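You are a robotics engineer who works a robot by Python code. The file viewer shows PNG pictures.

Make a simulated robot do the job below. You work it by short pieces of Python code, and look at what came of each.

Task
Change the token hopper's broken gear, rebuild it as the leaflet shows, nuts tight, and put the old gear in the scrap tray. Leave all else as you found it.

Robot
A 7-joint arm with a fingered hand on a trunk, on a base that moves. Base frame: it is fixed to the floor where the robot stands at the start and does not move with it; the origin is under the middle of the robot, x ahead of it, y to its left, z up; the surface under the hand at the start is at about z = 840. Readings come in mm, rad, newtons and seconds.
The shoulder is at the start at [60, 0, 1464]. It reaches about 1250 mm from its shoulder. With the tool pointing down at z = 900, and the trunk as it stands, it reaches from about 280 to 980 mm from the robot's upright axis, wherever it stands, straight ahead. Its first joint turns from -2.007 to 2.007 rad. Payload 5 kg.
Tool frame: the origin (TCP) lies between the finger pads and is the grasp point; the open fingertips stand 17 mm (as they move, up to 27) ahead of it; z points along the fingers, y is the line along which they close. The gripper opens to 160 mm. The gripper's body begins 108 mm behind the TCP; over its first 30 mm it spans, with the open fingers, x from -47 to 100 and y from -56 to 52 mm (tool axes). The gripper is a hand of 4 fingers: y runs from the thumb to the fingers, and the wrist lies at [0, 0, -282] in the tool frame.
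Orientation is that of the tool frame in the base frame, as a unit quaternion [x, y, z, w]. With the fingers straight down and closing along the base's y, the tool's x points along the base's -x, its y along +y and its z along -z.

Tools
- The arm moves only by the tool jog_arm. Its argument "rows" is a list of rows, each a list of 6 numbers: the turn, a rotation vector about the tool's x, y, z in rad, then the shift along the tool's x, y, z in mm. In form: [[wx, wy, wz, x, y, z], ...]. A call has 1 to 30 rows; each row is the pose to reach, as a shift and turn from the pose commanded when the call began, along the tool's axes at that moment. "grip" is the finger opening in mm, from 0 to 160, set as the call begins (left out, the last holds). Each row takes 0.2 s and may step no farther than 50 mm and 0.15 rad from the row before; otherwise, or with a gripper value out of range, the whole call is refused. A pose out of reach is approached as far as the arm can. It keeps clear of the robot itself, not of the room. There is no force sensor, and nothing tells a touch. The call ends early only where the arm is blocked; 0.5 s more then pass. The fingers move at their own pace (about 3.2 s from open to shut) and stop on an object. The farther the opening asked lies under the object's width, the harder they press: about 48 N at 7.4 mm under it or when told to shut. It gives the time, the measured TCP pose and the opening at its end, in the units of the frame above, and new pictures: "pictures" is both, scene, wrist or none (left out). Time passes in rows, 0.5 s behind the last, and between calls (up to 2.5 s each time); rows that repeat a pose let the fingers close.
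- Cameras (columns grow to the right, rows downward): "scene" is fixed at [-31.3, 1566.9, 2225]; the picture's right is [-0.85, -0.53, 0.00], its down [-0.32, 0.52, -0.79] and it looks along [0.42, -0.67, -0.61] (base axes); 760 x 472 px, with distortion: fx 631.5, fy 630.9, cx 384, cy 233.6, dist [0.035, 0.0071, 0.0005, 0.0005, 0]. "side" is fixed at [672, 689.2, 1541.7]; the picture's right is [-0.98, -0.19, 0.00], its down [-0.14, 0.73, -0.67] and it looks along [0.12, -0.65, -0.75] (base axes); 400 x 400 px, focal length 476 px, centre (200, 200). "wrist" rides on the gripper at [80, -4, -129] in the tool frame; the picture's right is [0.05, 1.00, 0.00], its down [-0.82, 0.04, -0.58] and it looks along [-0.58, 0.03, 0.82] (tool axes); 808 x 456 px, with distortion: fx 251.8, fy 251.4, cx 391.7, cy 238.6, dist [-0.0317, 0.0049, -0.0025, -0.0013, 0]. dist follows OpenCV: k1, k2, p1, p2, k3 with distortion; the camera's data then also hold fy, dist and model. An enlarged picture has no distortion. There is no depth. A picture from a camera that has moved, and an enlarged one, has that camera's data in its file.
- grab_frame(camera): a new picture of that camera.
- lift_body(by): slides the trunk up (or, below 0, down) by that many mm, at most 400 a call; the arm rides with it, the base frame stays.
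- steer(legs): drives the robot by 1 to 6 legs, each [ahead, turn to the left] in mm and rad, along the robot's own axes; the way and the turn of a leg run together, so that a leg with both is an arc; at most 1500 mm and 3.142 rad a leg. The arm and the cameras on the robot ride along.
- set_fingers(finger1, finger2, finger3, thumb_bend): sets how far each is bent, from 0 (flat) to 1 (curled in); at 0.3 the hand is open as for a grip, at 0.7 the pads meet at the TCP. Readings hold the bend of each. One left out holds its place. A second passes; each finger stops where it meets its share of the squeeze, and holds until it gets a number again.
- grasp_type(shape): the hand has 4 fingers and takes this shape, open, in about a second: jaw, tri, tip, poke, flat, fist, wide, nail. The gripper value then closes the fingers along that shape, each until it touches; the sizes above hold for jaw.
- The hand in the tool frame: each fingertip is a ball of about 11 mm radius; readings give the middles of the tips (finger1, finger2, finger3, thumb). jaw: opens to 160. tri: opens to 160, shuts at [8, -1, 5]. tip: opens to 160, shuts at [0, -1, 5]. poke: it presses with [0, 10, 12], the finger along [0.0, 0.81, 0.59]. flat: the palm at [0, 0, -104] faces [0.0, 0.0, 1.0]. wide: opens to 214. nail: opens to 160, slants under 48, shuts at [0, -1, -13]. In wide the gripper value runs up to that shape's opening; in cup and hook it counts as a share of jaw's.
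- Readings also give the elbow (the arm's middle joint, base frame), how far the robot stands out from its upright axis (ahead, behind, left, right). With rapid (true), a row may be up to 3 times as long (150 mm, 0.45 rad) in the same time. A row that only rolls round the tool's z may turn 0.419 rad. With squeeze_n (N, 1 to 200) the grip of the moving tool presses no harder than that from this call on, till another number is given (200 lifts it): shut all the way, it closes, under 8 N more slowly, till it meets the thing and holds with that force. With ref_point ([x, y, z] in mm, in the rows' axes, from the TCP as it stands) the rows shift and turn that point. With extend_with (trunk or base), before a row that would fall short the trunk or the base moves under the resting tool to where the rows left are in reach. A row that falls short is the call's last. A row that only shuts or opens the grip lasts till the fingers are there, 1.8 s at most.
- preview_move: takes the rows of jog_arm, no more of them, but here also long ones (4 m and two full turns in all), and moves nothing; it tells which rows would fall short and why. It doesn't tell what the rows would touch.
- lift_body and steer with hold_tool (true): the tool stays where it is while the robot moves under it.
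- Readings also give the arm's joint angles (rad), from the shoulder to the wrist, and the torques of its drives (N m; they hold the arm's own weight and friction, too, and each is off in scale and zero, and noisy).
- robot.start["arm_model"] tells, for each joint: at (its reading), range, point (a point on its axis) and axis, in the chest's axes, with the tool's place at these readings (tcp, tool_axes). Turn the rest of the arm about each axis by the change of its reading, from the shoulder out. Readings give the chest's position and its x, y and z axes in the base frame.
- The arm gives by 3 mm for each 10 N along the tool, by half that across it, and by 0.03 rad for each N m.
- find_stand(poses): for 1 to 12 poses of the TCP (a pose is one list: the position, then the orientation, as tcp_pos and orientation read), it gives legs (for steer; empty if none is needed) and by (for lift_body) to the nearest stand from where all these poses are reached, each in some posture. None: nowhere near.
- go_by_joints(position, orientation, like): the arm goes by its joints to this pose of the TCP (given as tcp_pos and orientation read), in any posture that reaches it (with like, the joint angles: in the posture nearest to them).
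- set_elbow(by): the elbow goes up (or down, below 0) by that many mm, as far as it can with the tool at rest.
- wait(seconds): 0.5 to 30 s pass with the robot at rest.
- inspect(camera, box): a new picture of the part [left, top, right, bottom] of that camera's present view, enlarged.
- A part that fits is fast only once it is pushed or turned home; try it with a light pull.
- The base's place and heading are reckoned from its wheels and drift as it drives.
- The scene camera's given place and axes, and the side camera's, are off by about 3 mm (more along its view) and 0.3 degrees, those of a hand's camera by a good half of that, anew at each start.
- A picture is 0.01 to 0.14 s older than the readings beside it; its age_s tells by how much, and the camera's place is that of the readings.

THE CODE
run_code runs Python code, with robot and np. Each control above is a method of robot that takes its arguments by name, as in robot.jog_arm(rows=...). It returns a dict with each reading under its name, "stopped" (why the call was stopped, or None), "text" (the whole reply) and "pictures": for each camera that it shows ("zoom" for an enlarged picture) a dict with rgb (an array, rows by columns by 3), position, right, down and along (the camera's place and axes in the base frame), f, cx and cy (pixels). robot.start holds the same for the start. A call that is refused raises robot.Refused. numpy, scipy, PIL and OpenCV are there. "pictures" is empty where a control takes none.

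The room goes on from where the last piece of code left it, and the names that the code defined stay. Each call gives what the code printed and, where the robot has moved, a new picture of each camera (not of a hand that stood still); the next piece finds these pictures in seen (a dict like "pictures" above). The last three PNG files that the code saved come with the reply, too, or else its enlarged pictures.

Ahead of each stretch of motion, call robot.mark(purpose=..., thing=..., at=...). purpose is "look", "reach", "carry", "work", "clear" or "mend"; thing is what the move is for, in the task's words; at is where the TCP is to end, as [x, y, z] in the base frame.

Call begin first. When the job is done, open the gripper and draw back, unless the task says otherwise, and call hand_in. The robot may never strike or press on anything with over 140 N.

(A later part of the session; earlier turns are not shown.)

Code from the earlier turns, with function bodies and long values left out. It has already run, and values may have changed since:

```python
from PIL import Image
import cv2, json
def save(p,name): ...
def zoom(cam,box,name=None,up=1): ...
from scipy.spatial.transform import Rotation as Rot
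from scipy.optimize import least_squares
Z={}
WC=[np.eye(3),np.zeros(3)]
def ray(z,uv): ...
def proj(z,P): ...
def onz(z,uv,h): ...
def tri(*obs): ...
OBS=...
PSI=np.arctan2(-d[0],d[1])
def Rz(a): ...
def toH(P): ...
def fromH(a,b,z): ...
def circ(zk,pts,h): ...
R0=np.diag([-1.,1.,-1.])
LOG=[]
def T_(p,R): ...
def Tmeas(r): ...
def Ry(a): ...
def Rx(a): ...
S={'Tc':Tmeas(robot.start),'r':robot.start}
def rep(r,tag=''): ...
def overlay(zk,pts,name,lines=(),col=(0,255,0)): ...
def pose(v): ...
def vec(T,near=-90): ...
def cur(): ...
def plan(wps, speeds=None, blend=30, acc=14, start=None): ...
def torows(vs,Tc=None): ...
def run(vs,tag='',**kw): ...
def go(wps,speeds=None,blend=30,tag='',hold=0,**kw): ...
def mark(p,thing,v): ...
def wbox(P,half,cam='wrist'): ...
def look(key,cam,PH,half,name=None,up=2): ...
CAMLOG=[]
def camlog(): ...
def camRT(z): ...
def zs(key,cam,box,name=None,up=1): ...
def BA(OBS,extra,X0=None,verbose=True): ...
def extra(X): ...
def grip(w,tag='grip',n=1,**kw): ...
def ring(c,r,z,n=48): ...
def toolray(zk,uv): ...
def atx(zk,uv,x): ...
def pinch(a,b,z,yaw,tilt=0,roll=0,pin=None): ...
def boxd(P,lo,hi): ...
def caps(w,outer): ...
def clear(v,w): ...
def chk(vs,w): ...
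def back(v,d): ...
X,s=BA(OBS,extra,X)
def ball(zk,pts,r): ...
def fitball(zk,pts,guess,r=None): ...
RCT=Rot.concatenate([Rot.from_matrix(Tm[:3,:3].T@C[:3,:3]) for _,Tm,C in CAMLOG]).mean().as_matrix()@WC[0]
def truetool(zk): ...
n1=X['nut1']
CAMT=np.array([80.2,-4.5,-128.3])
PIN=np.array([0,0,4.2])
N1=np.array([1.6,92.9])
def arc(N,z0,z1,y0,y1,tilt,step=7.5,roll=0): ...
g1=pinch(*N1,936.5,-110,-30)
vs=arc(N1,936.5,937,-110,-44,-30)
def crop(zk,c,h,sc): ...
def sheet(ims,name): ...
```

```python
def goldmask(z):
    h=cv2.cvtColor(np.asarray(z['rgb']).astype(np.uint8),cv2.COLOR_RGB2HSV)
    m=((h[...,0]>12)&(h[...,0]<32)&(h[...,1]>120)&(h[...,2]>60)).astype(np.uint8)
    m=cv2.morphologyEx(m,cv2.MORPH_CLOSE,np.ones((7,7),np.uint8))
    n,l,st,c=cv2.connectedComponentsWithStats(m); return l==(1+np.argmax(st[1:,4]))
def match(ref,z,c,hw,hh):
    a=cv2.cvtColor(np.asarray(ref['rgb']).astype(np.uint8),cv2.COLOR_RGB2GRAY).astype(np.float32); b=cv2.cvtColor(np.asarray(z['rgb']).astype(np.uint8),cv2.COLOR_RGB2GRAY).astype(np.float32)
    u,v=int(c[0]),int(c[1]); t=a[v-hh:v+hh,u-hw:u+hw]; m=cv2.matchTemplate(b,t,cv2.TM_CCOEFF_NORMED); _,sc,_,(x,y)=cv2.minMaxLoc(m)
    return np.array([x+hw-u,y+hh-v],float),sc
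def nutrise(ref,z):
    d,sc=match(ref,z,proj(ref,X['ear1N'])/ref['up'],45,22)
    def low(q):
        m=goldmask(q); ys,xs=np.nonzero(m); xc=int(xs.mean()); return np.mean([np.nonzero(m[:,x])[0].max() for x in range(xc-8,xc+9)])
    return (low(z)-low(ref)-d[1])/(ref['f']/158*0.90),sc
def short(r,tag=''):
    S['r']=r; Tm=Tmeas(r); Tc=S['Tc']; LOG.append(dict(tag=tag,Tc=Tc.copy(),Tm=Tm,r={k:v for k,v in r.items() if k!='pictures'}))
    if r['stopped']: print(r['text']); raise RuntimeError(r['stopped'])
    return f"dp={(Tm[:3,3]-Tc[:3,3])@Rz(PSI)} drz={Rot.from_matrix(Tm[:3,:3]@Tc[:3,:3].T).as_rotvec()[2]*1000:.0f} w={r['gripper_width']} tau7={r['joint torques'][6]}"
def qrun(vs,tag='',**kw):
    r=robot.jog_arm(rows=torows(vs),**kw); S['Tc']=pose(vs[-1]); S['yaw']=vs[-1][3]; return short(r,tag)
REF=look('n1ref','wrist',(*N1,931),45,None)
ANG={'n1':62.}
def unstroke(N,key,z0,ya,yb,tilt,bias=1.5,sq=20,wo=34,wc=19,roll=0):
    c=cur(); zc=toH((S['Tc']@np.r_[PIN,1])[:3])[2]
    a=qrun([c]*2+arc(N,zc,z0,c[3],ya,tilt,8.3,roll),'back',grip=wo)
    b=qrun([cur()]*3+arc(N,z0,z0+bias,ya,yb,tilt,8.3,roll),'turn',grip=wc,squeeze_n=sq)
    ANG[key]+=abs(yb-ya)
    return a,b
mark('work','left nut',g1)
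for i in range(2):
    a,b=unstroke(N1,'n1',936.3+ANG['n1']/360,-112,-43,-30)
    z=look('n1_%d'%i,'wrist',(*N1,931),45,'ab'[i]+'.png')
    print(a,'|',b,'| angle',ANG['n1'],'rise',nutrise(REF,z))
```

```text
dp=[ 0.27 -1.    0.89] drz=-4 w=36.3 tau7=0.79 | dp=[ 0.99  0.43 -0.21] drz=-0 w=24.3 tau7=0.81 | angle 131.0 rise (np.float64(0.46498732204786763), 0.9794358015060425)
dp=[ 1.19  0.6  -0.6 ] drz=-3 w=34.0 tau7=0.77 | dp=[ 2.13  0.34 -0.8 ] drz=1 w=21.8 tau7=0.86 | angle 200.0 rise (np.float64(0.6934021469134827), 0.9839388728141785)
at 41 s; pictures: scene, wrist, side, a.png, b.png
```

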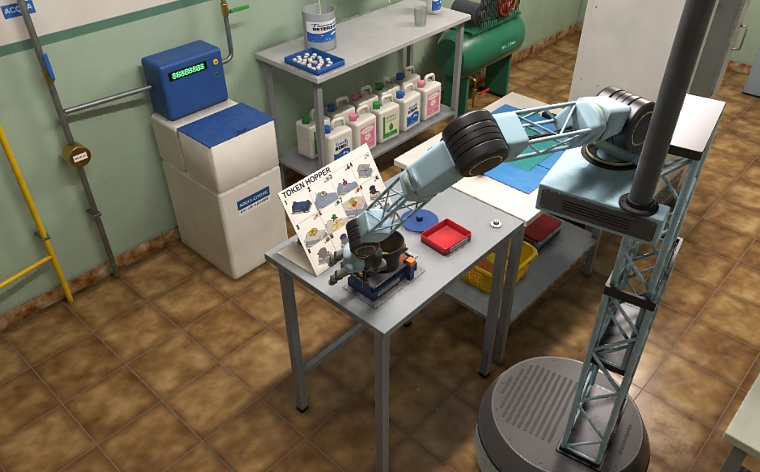

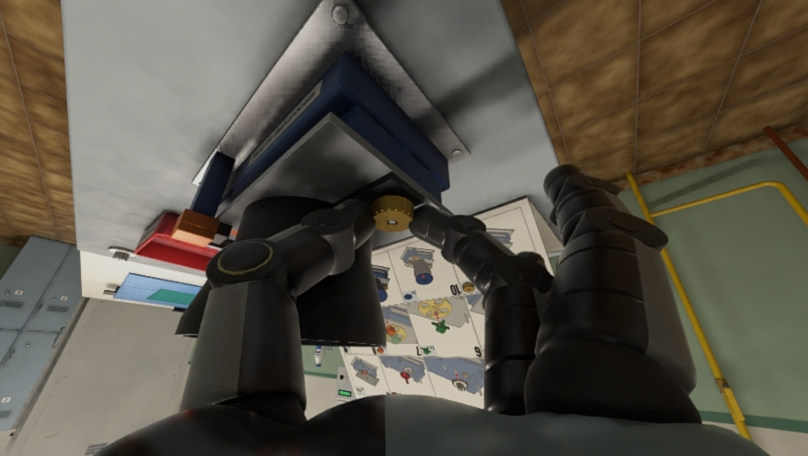

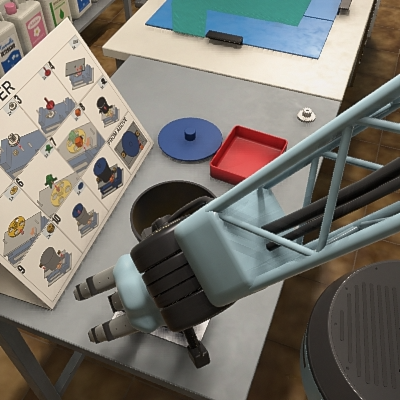

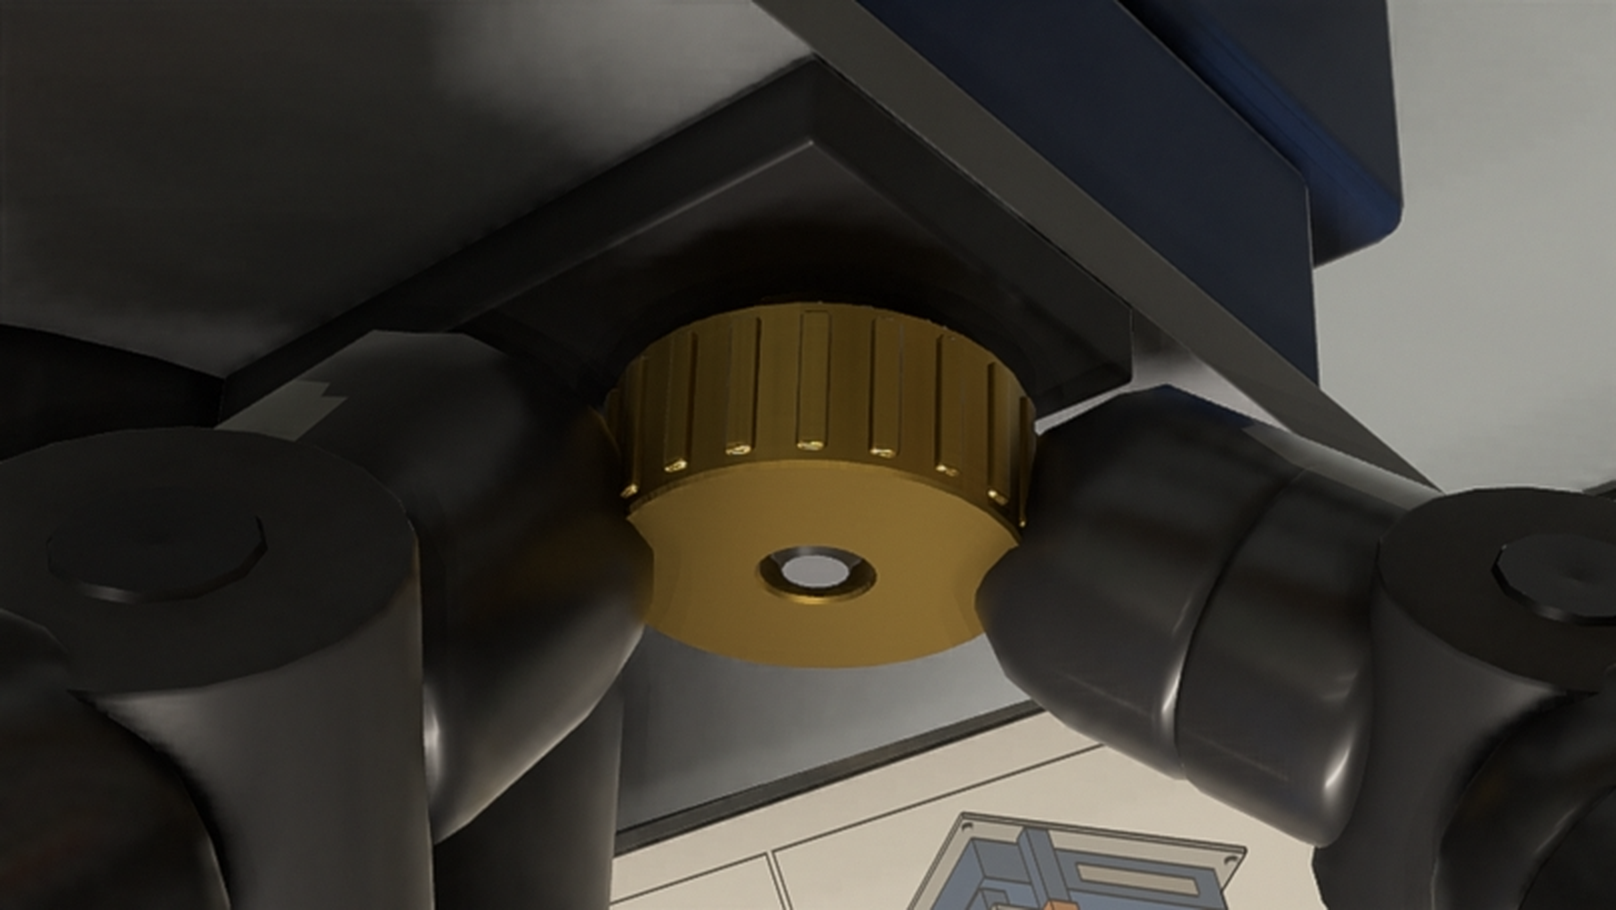

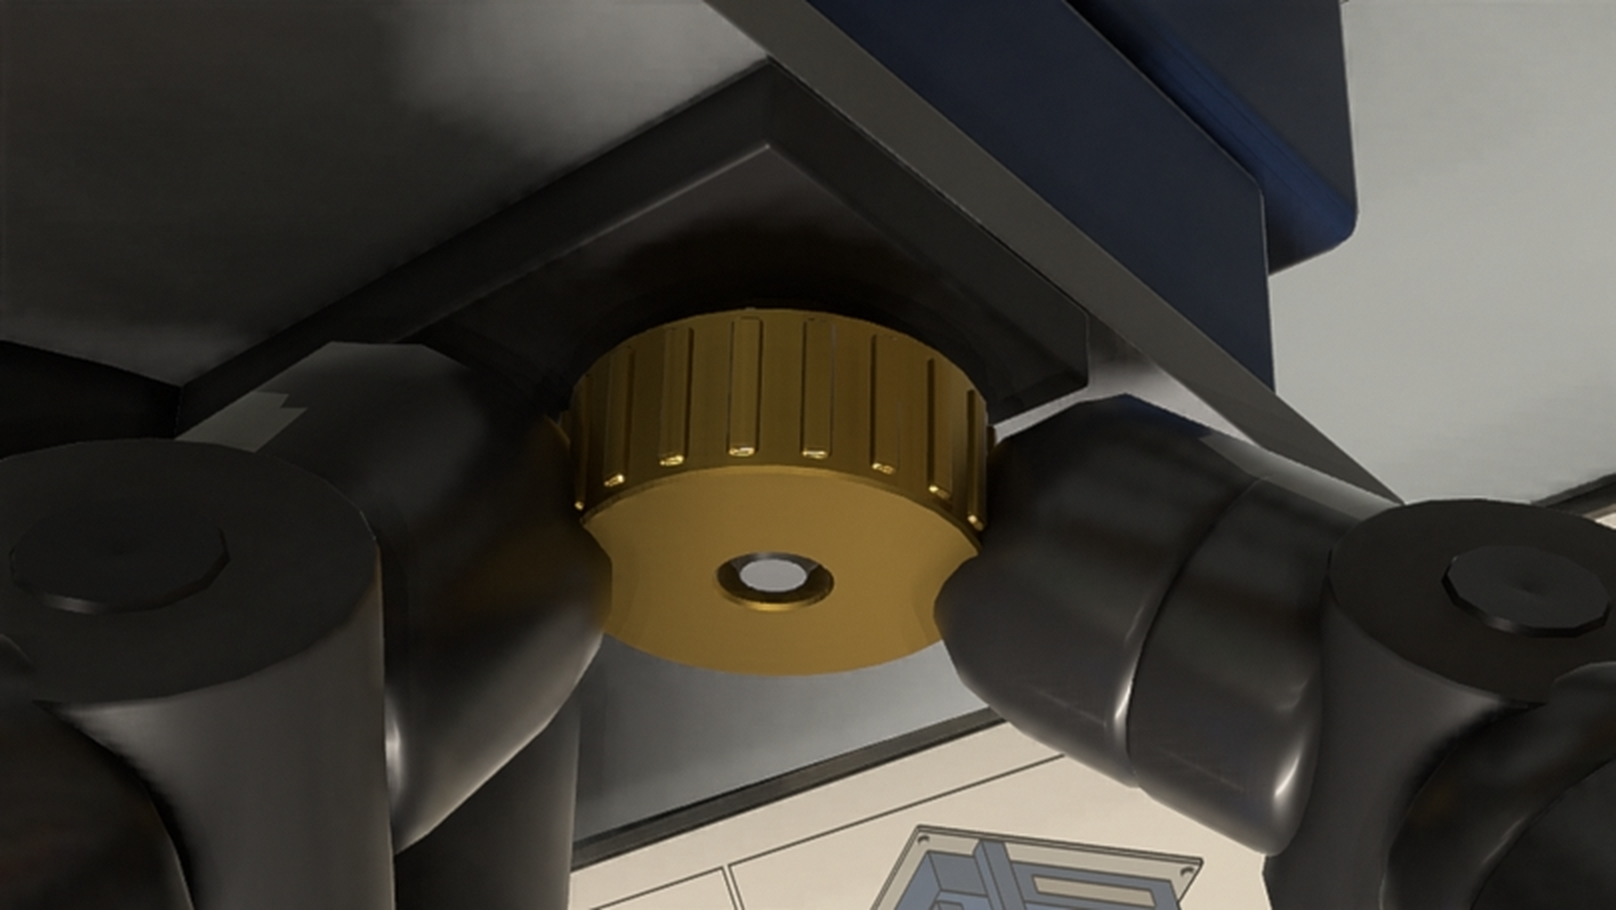

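```python
last=0.69; ims=[]
for i in range(8):
    a,b=unstroke(N1,'n1',936.3+ANG['n1']/360,-112,-43,-30,bias=2.0)
    z=look('n1_x','wrist',(*N1,931),45,'a.png'); rise,sc=nutrise(REF,z)
    ims.append(crop('n1_x',proj(z,fromH(*N1,936)),110,1.8))
    print(a,'|',b,'| angle',ANG['n1'],'rise',round(rise,2),round(sc,2))
    if rise-last>0.75 or sc<0.8: break
    last=rise
sheet(ims[-4:],'b.png')
```

```text
dp=[-0.68  0.76 -0.89] drz=1 w=34.8 tau7=0.76 | dp=[-0.07  0.13 -1.49] drz=-3 w=22.2 tau7=0.81 | angle 269.0 rise 0.83 0.98
dp=[0.38 0.04 0.92] drz=-4 w=34.6 tau7=0.78 | dp=[-0.17  0.11  0.72] drz=-2 w=21.8 tau7=0.88 | angle 338.0 rise 0.79 0.98
dp=[ 0.39  1.06 -0.18] drz=-3 w=34.8 tau7=0.76 | dp=[0.38 0.42 0.32] drz=-1 w=22.6 tau7=0.83 | angle 407.0 rise 1.25 0.99
dp=[-0.46  0.69  1.03] drz=-1 w=34.7 tau7=0.84 | dp=[0.05 0.05 0.73] drz=-1 w=23.3 tau7=0.83 | angle 476.0 rise 1.25 0.98
dp=[-0.37  0.2   0.54] drz=-3 w=35.4 tau7=0.76 | dp=[ 0.57 -0.05 -0.36] drz=-1 w=22.7 tau7=0.82 | angle 545.0 rise 1.48 0.99
dp=[0.25 0.73 1.35] drz=-1 w=34.9 tau7=0.8 | dp=[-0.19  0.21 -0.15] drz=0 w=20.4 tau7=0.81 | angle 614.0 rise 1.53 0.99
dp=[0.63 0.29 0.96] drz=-2 w=34.5 tau7=0.79 | dp=[ 0.44  0.13 -0.04] drz=-4 w=22.2 tau7=0.83 | angle 683.0 rise 1.75 0.99
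dp=[0.64 0.8  0.97] drz=-2 w=33.3 tau7=0.77 | dp=[ 0.   -0.26  0.47] drz=0 w=22.7 tau7=0.79 | angle 752.0 rise 1.89 0.99
at 101 s; pictures: scene, wrist, side, a.png, b.png
```

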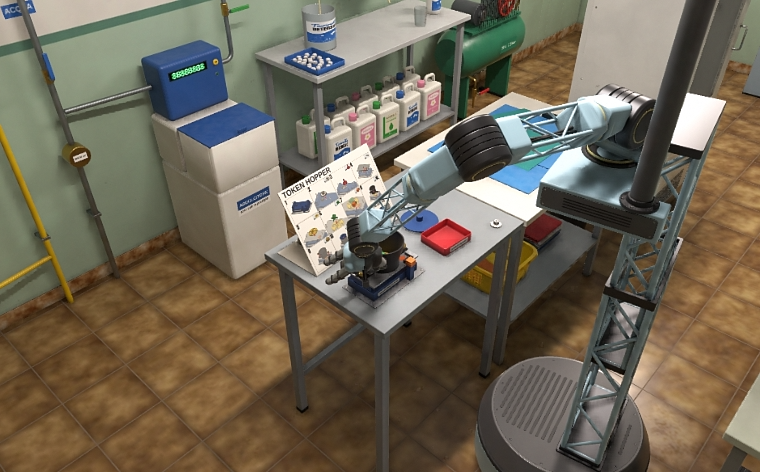

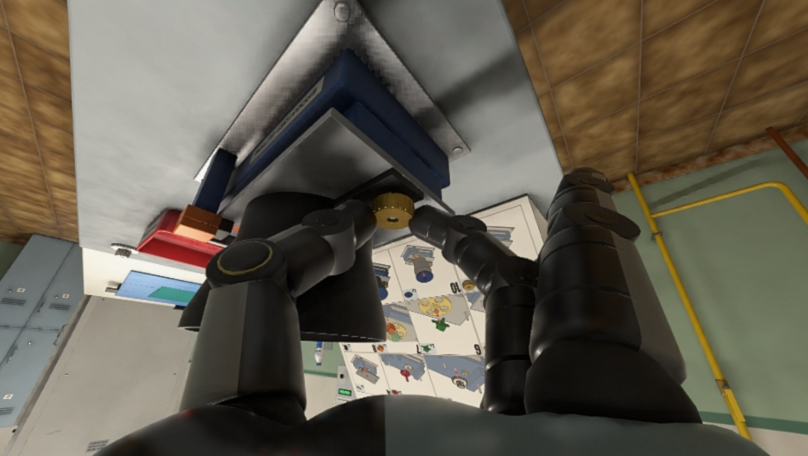

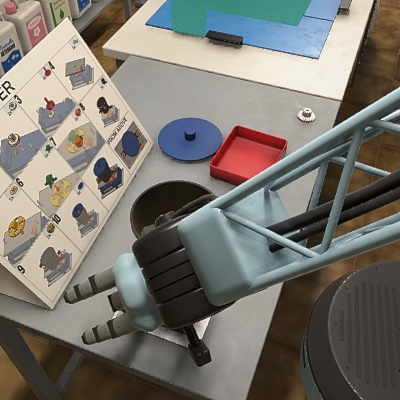

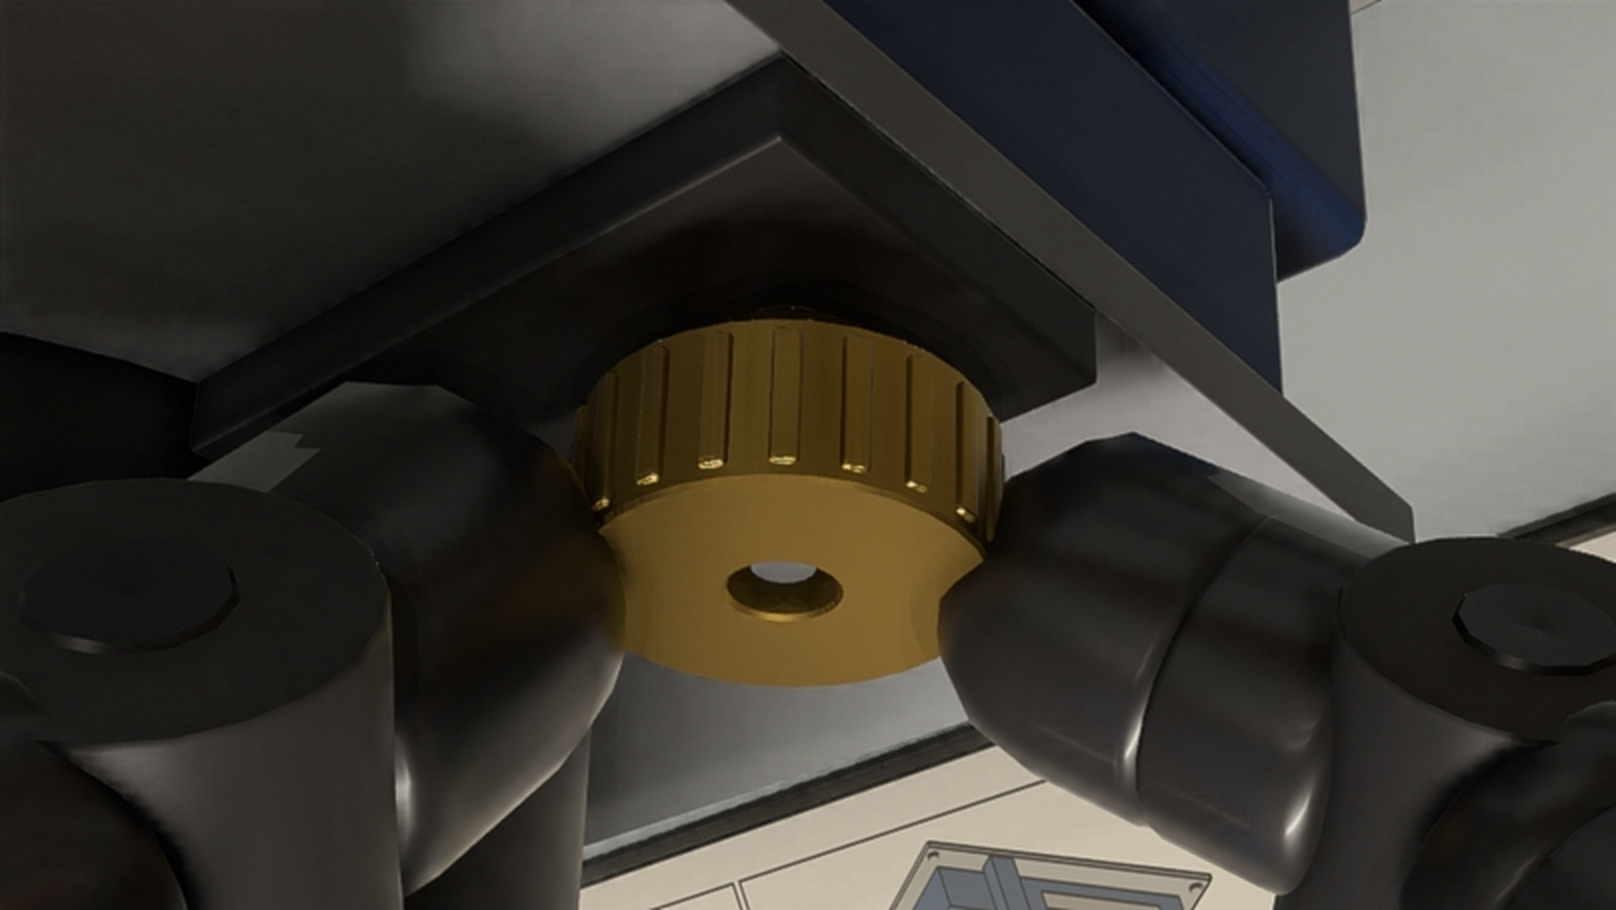

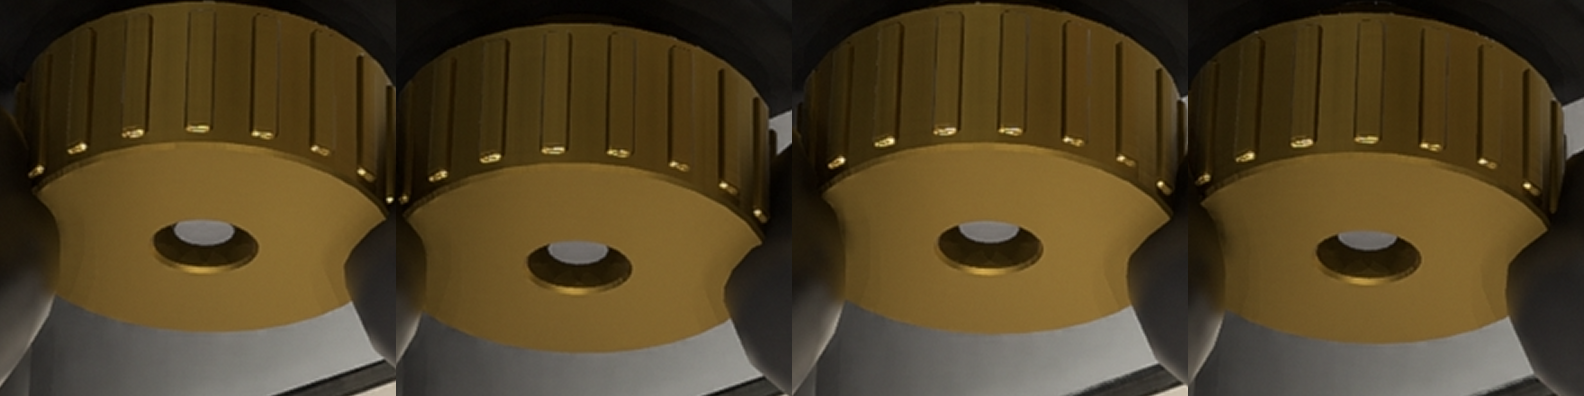

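```python
last=1.89; ims=[]
for i in range(7):
    a,b=unstroke(N1,'n1',935.3+ANG['n1']/400,-112,-43,-30,bias=2.0)
    z=look('n1_x','wrist',(*N1,931),45,'a.png'); rise,sc=nutrise(REF,z)
    ims.append(crop('n1_x',proj(z,fromH(*N1,936)),110,1.8))
    print(a,'|',b,'| angle',ANG['n1'],'rise',round(rise,2),round(sc,2))
    if rise-last>0.75 or sc<0.8: break
    last=rise
sheet(ims[-4:],'b.png')
```

```text
dp=[ 0.35 -0.88  2.18] drz=-5 w=34.2 tau7=0.79 | dp=[ 0.28 -0.11  0.28] drz=5 w=21.2 tau7=0.83 | angle 821.0 rise 2.08 0.99
dp=[ 2.27 -0.82  0.91] drz=5 w=33.5 tau7=0.78 | dp=[ 0.21  0.79 -0.29] drz=-3 w=23.4 tau7=0.8 | angle 890.0 rise 2.22 0.99
dp=[-0.29 -0.19  0.34] drz=-0 w=32.8 tau7=0.76 | dp=[-0.59 -0.37 -0.36] drz=-1 w=21.3 tau7=0.77 | angle 959.0 rise 2.5 0.98
dp=[ 0.78 -1.    1.77] drz=-7 w=35.5 tau7=0.78 | dp=[-0.03  0.44  0.77] drz=-2 w=23.0 tau7=0.8 | angle 1028.0 rise 2.63 0.99
dp=[ 0.3  -0.08  1.99] drz=0 w=34.3 tau7=0.79 | dp=[-0.71 -0.8   0.39] drz=-2 w=21.6 tau7=0.78 | angle 1097.0 rise 2.72 0.99
dp=[0.99 1.07 2.62] drz=2 w=34.0 tau7=0.77 | dp=[0.21 0.29 1.02] drz=-2 w=23.2 tau7=0.84 | angle 1166.0 rise 2.89 0.99
dp=[-0.55  1.19  0.75] drz=0 w=33.9 tau7=0.79 | dp=[0.93 0.22 0.75] drz=-4 w=20.9 tau7=0.79 | angle 1235.0 rise 3.05 0.99
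at 152 s; pictures: scene, wrist, side, a.png, b.png
```

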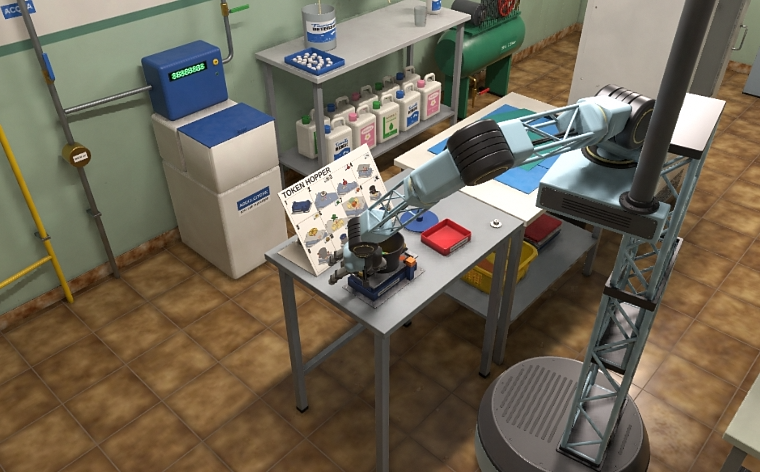

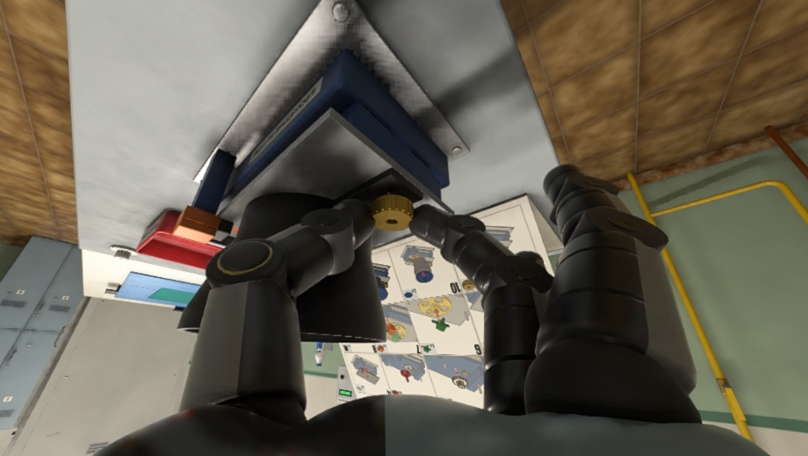

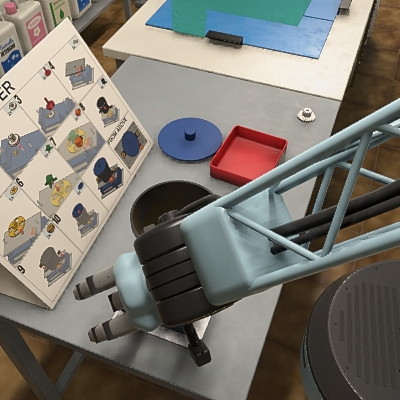

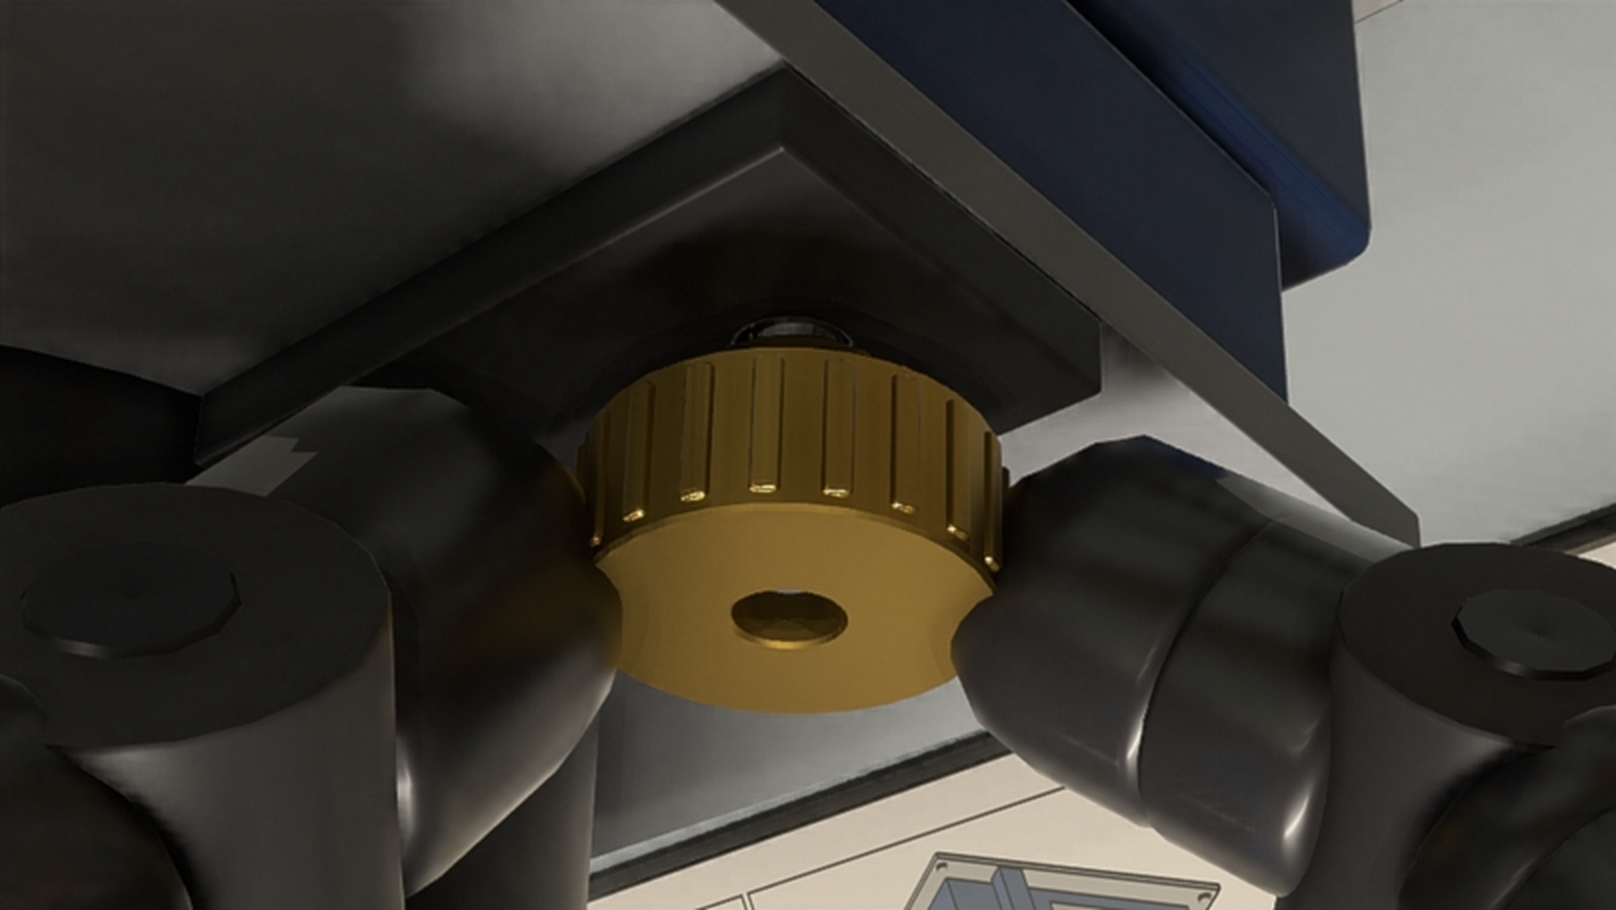

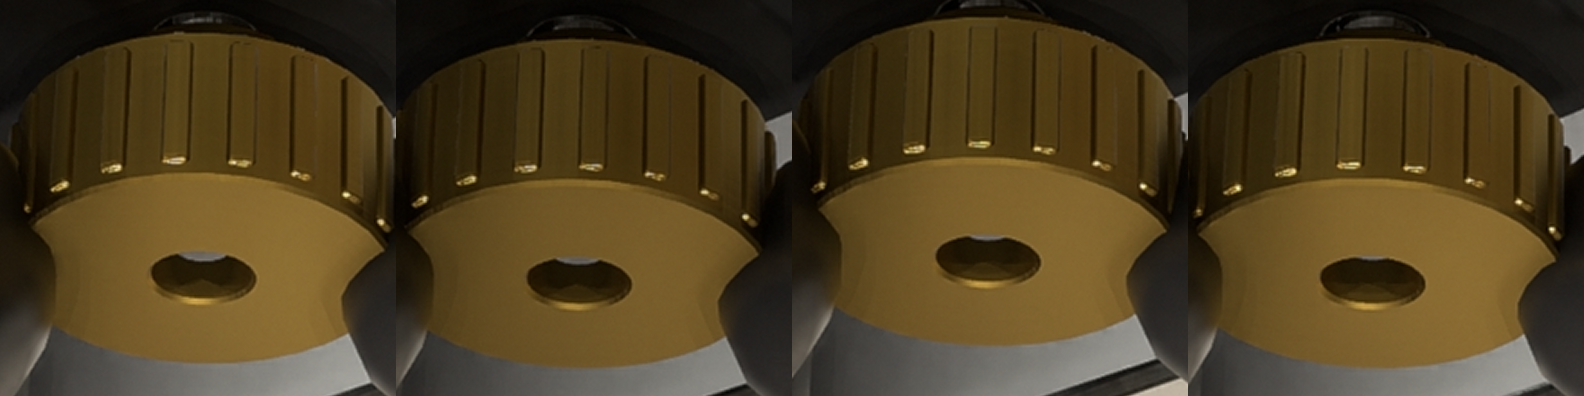

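```python
def loop(N,z0,dz,yaw,tilt,thA,fiA,w=34,rho=21.0,ro=24.8,step=6.0,fast=11.0,out=1):
    # thA, fiA: (from,to) contact angles in the hopper frame, for thumb then finger; starts and ends midway in the first handover
    ey=(Rz(np.radians(yaw))@R0)[:2,1]; yt,yf=-(w/2+12.2),(w/2+9.9)
    def seg(A,yb):
        a0,a1=A; n=int(np.ceil(np.radians(abs(a1-a0))*rho/step)); o=[]
        for k in range(n+1):
            a=np.radians(a0+(a1-a0)*k/n); r=ro if k in (0,n) else rho
            o.append(r*np.array([np.cos(a),np.sin(a)])-yb*ey)
        return o
    def line(p,q):
        n=int(np.ceil(np.linalg.norm(q-p)/fast)); return [p+(q-p)*k/n for k in range(1,n)]
    T=seg(thA,yt);F=seg(fiA,yf)
    if out<0: T,F=F,T
    m=(F[-1]+T[0])/2
    P=line(m,T[0])+T+line(T[-1],F[0])+F+line(F[-1],m)+[m]
    return [pinch(*(N+p),z0+dz*(i+1)/len(P),yaw,tilt) for i,p in enumerate(P)]
RISE={'n1':3.2}
L=loop(N1,937.8,1,-90,-30,(115,230),(-50,65)); chk(L,34)
c=cur(); zc=toH((S['Tc']@np.r_[PIN,1])[:3])[2]
st=L[-1].copy(); st[2]-=1
vs=[c]*2+arc(N1,zc,938,c[3],-90,-30,8.3); vs+=plan([st],speeds=11,start=vs[-1])
print(qrun(vs,'to loop',grip=34))
REF2=look('n1ref2','wrist',(*N1,934),45,'a.png')
print(qrun(L,'loop'))
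z=look('n1_x','wrist',(*N1,934),45,'b.png')
def nutrise(ref,z):
    ds=[match(ref,z,proj(ref,X[k])/ref['up'],30,22) for k in ('ear1N','ear1L')]; d=np.mean([q[0] for q in ds],0); sc=min(q[1] for q in ds)
    def low(q):
        m=goldmask(q); ys,xs=np.nonzero(m); xc=int(xs.mean()); return np.mean([np.nonzero(m[:,x])[0].max() for x in range(xc-8,xc+9)])
    R,p=camRT(ref); P=fromH(N1[0],N1[1]-12.3,939.4+3.2); k=(proj(ref,P+[0,0,1])-proj(ref,P))[1]/ref['up']
    return (low(z)-low(ref)-d[1])/k,sc
print(nutrise(REF2,z))
```

```text
23 rows; clearance bowl,deck,orange,rib,leaflet,table,boxes [  9.    3.7 104.1 140.7  56.1  59.3 264.6] [12 12 12 11  1  0 12]
dp=[ 0.92 -0.54  1.96] drz=1 w=35.7 tau7=0.75
dp=[ 1.24 -0.58  1.46] drz=1 w=33.5 tau7=0.8
(np.float64(-0.1015262939388757), 0.9961768388748169)
at 161 s; pictures: scene, wrist, side, a.png, b.png
```

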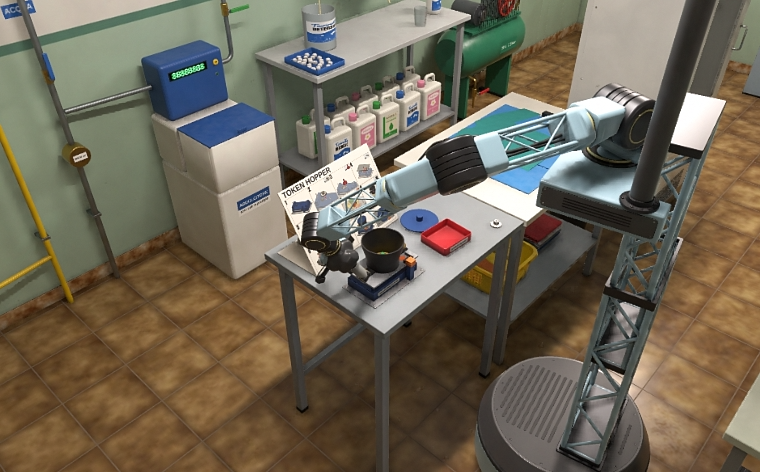

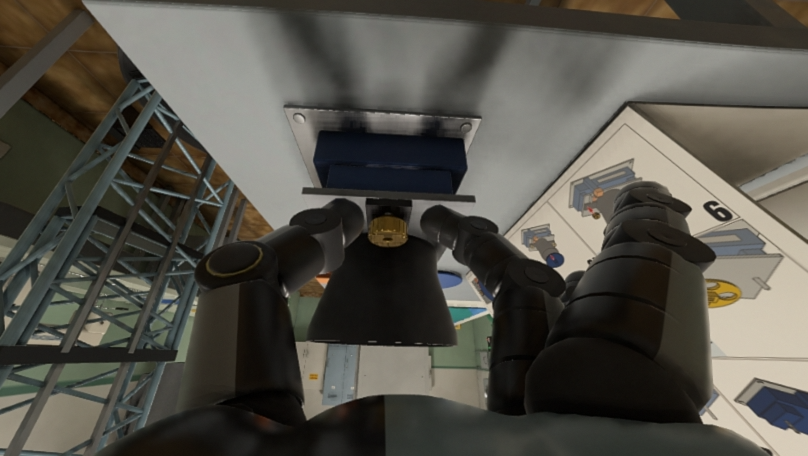

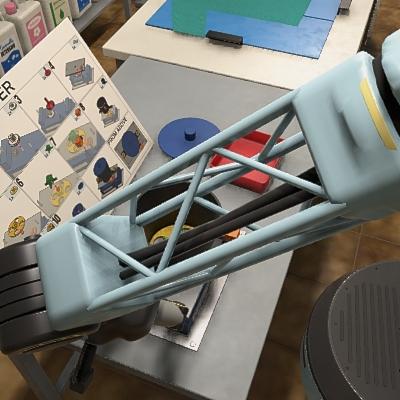

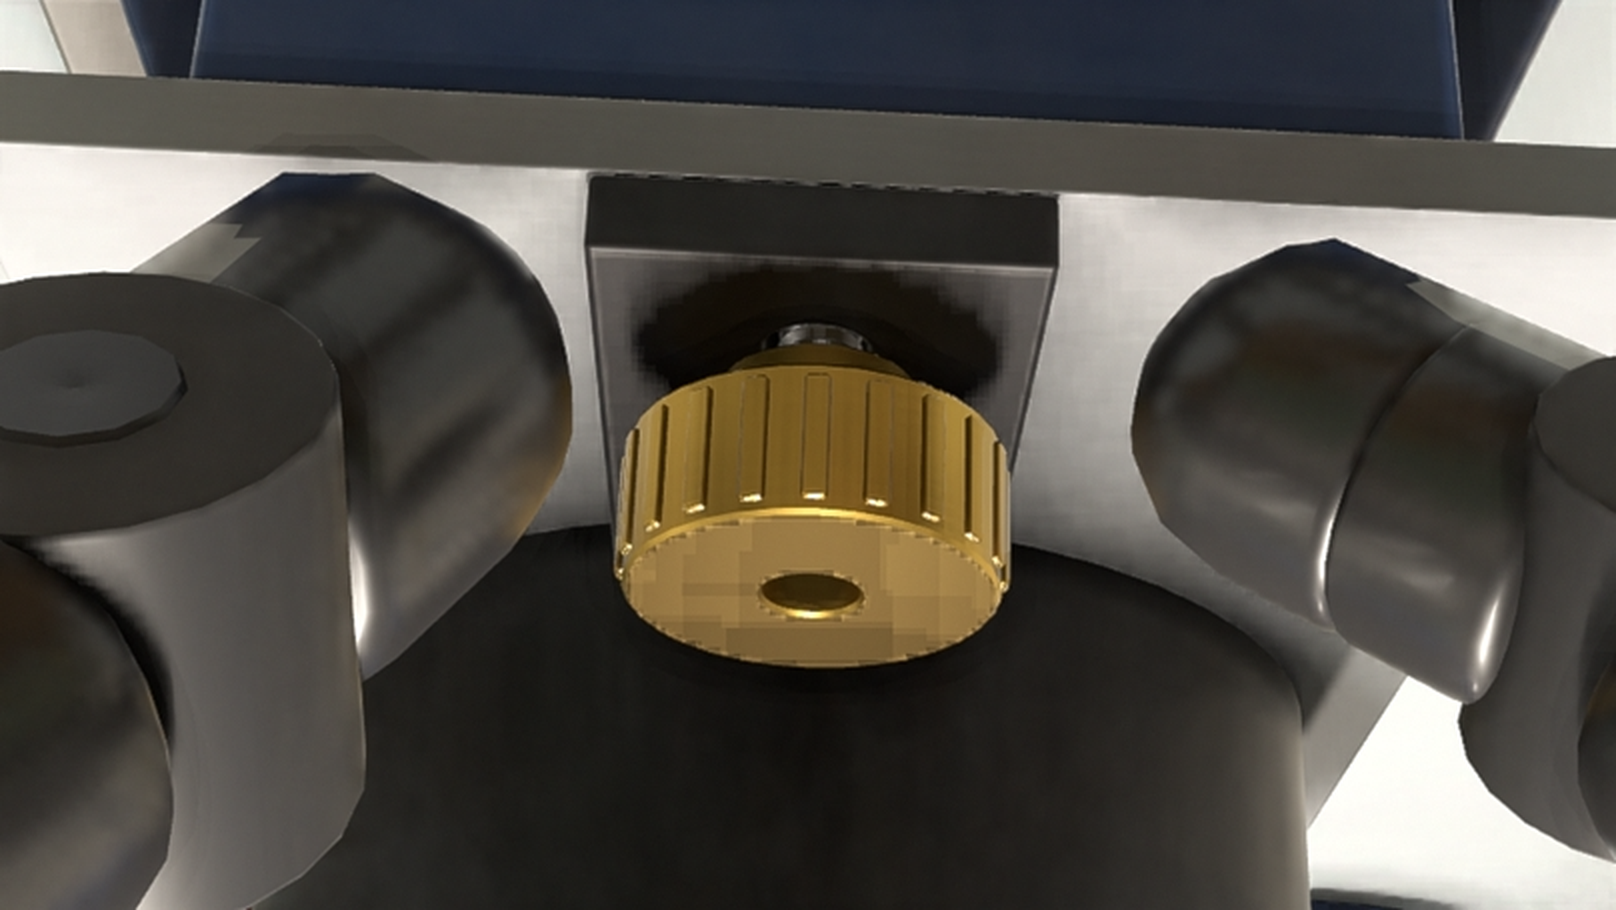

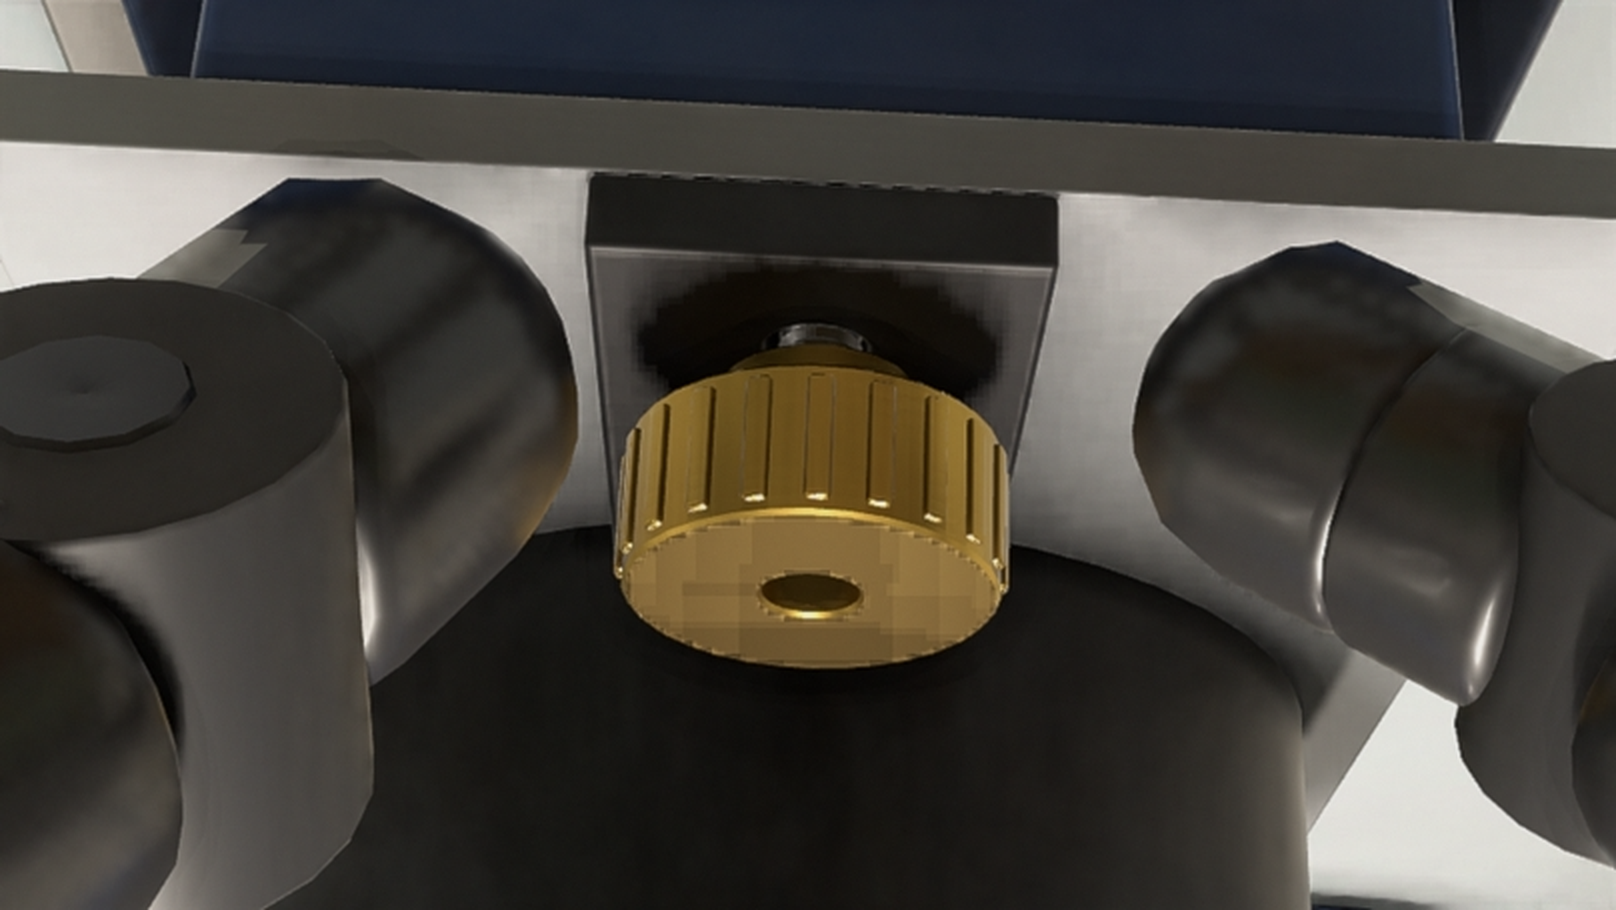

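```python
for l in LOG[-8:]: print(l['tag'],l['r']['fingertips'][1],l['r']['fingertips'][3],l['r']['gripper_width'],l['r']['joint torques'])
L=loop(N1,937.5,1,-90,-30,(115,230),(-50,65),rho=18.8,step=5); chk(L,34)
for i,v in enumerate(L): print(i,np.round(v[:3],1),end='; ')
print()
print(qrun(L[:5],'loop a',squeeze_n=48)); print(S['r']['fingertips'],S['r']['joint torques'])
look('ra','wrist',(*N1,934),45,'a.png')
print(qrun(L[5:7],'loop b')); print(S['r']['fingertips'],S['r']['joint torques'])
look('rb','wrist',(*N1,934),45,'b.png')
```

```text
back [0.3, 28.1, 5.7] [0.1, -30.0, 4.5] 34.3 [1.67, -48.19, -15.31, -5.58, -0.41, 0.54, 0.79]
turn [-0.2, 19.8, 4.9] [-0.5, -22.2, 4.6] 21.6 [2.02, -45.68, -18.73, -5.01, -0.36, -0.62, 0.78]
back [0.2, 26.4, 6.6] [0.0, -28.7, 4.2] 34.0 [1.15, -47.97, -14.83, -6.13, -0.34, 0.61, 0.77]
turn [-0.4, 19.8, 5.2] [-0.4, -22.0, 2.7] 23.2 [0.52, -43.56, -16.75, -3.86, -0.18, 0.27, 0.84]
back [0.0, 27.6, 5.9] [-0.1, -29.4, 3.9] 33.9 [2.05, -47.96, -14.96, -5.25, -0.43, 0.58, 0.79]
turn [-0.1, 20.1, 5.8] [0.0, -22.6, 4.1] 20.9 [1.27, -43.75, -18.03, -4.16, -0.26, -0.16, 0.79]
to loop [-0.3, 27.1, 5.7] [0.0, -30.3, 4.0] 35.7 [1.44, -47.98, -15.8, -5.34, -0.34, 0.37, 0.75]
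loop [-0.3, 27.1, 5.7] [0.0, -30.3, 4.0] 33.5 [0.85, -47.83, -15.52, -5.4, -0.36, 0.4, 0.8]
23 rows; clearance bowl,deck,orange,rib,leaflet,table,boxes [  9.1   3.4 104.1 140.7  55.9  59.  264.5] [12 12 12 11  1  0 12]
0 [ 11.5 117.5 941.2]; 1 [ 20.3 117.5 941.2]; 2 [ 18.9 109.5 941.3]; 3 [ 15.6 106.1 941.3]; 4 [ 13.4 102.  941.4]; 5 [ 12.2  97.5 941.4]; 6 [ 12.1  92.7 941.4]; 7 [ 13.3  88.2 941.5]; 8 [ 15.5  84.  941.5]; 9 [ 14.9  76.  941.6]; 10 [  6.8  76.  941.6]; 11 [ -1.3  76.  941.7]; 12 [ -9.4  76.  941.7]; 13 [-10.   84.  941.7]; 14 [ -7.8  88.2 941.8]; 15 [ -6.6  92.7 941.8]; 16 [ -6.7  97.5 941.9]; 17 [ -7.9 102.  941.9]; 18 [-10.1 106.1 942. ]; 19 [-13.4 109.5 942. ]; 20 [-14.8 117.5 942.1]; 21 [ -6.  117.5 942.1]; 22 [  2.8 117.5 942.1]; 
dp=[-0.43  3.15  1.75] drz=-1 w=35.2 tau7=0.7
[[30.5, 123.7, -14.6], [-0.3, 27.1, 5.7], [-30.2, 124.2, -15.5], [0.2, -31.9, 4.6]] [4.42, -45.79, -18.93, -3.57, -1.79, 0.09, 0.7]
dp=[-1.96  1.71  2.76] drz=-3 w=34.8 tau7=0.76
[[30.5, 123.7, -14.6], [-0.3, 27.1, 5.7], [-30.2, 124.2, -15.5], [0.5, -30.5, 4.6]] [5.34, -46.24, -20.28, -4.39, -1.83, -0.82, 0.76]
at 163 s; pictures: scene, wrist, side, a.png, b.png
```

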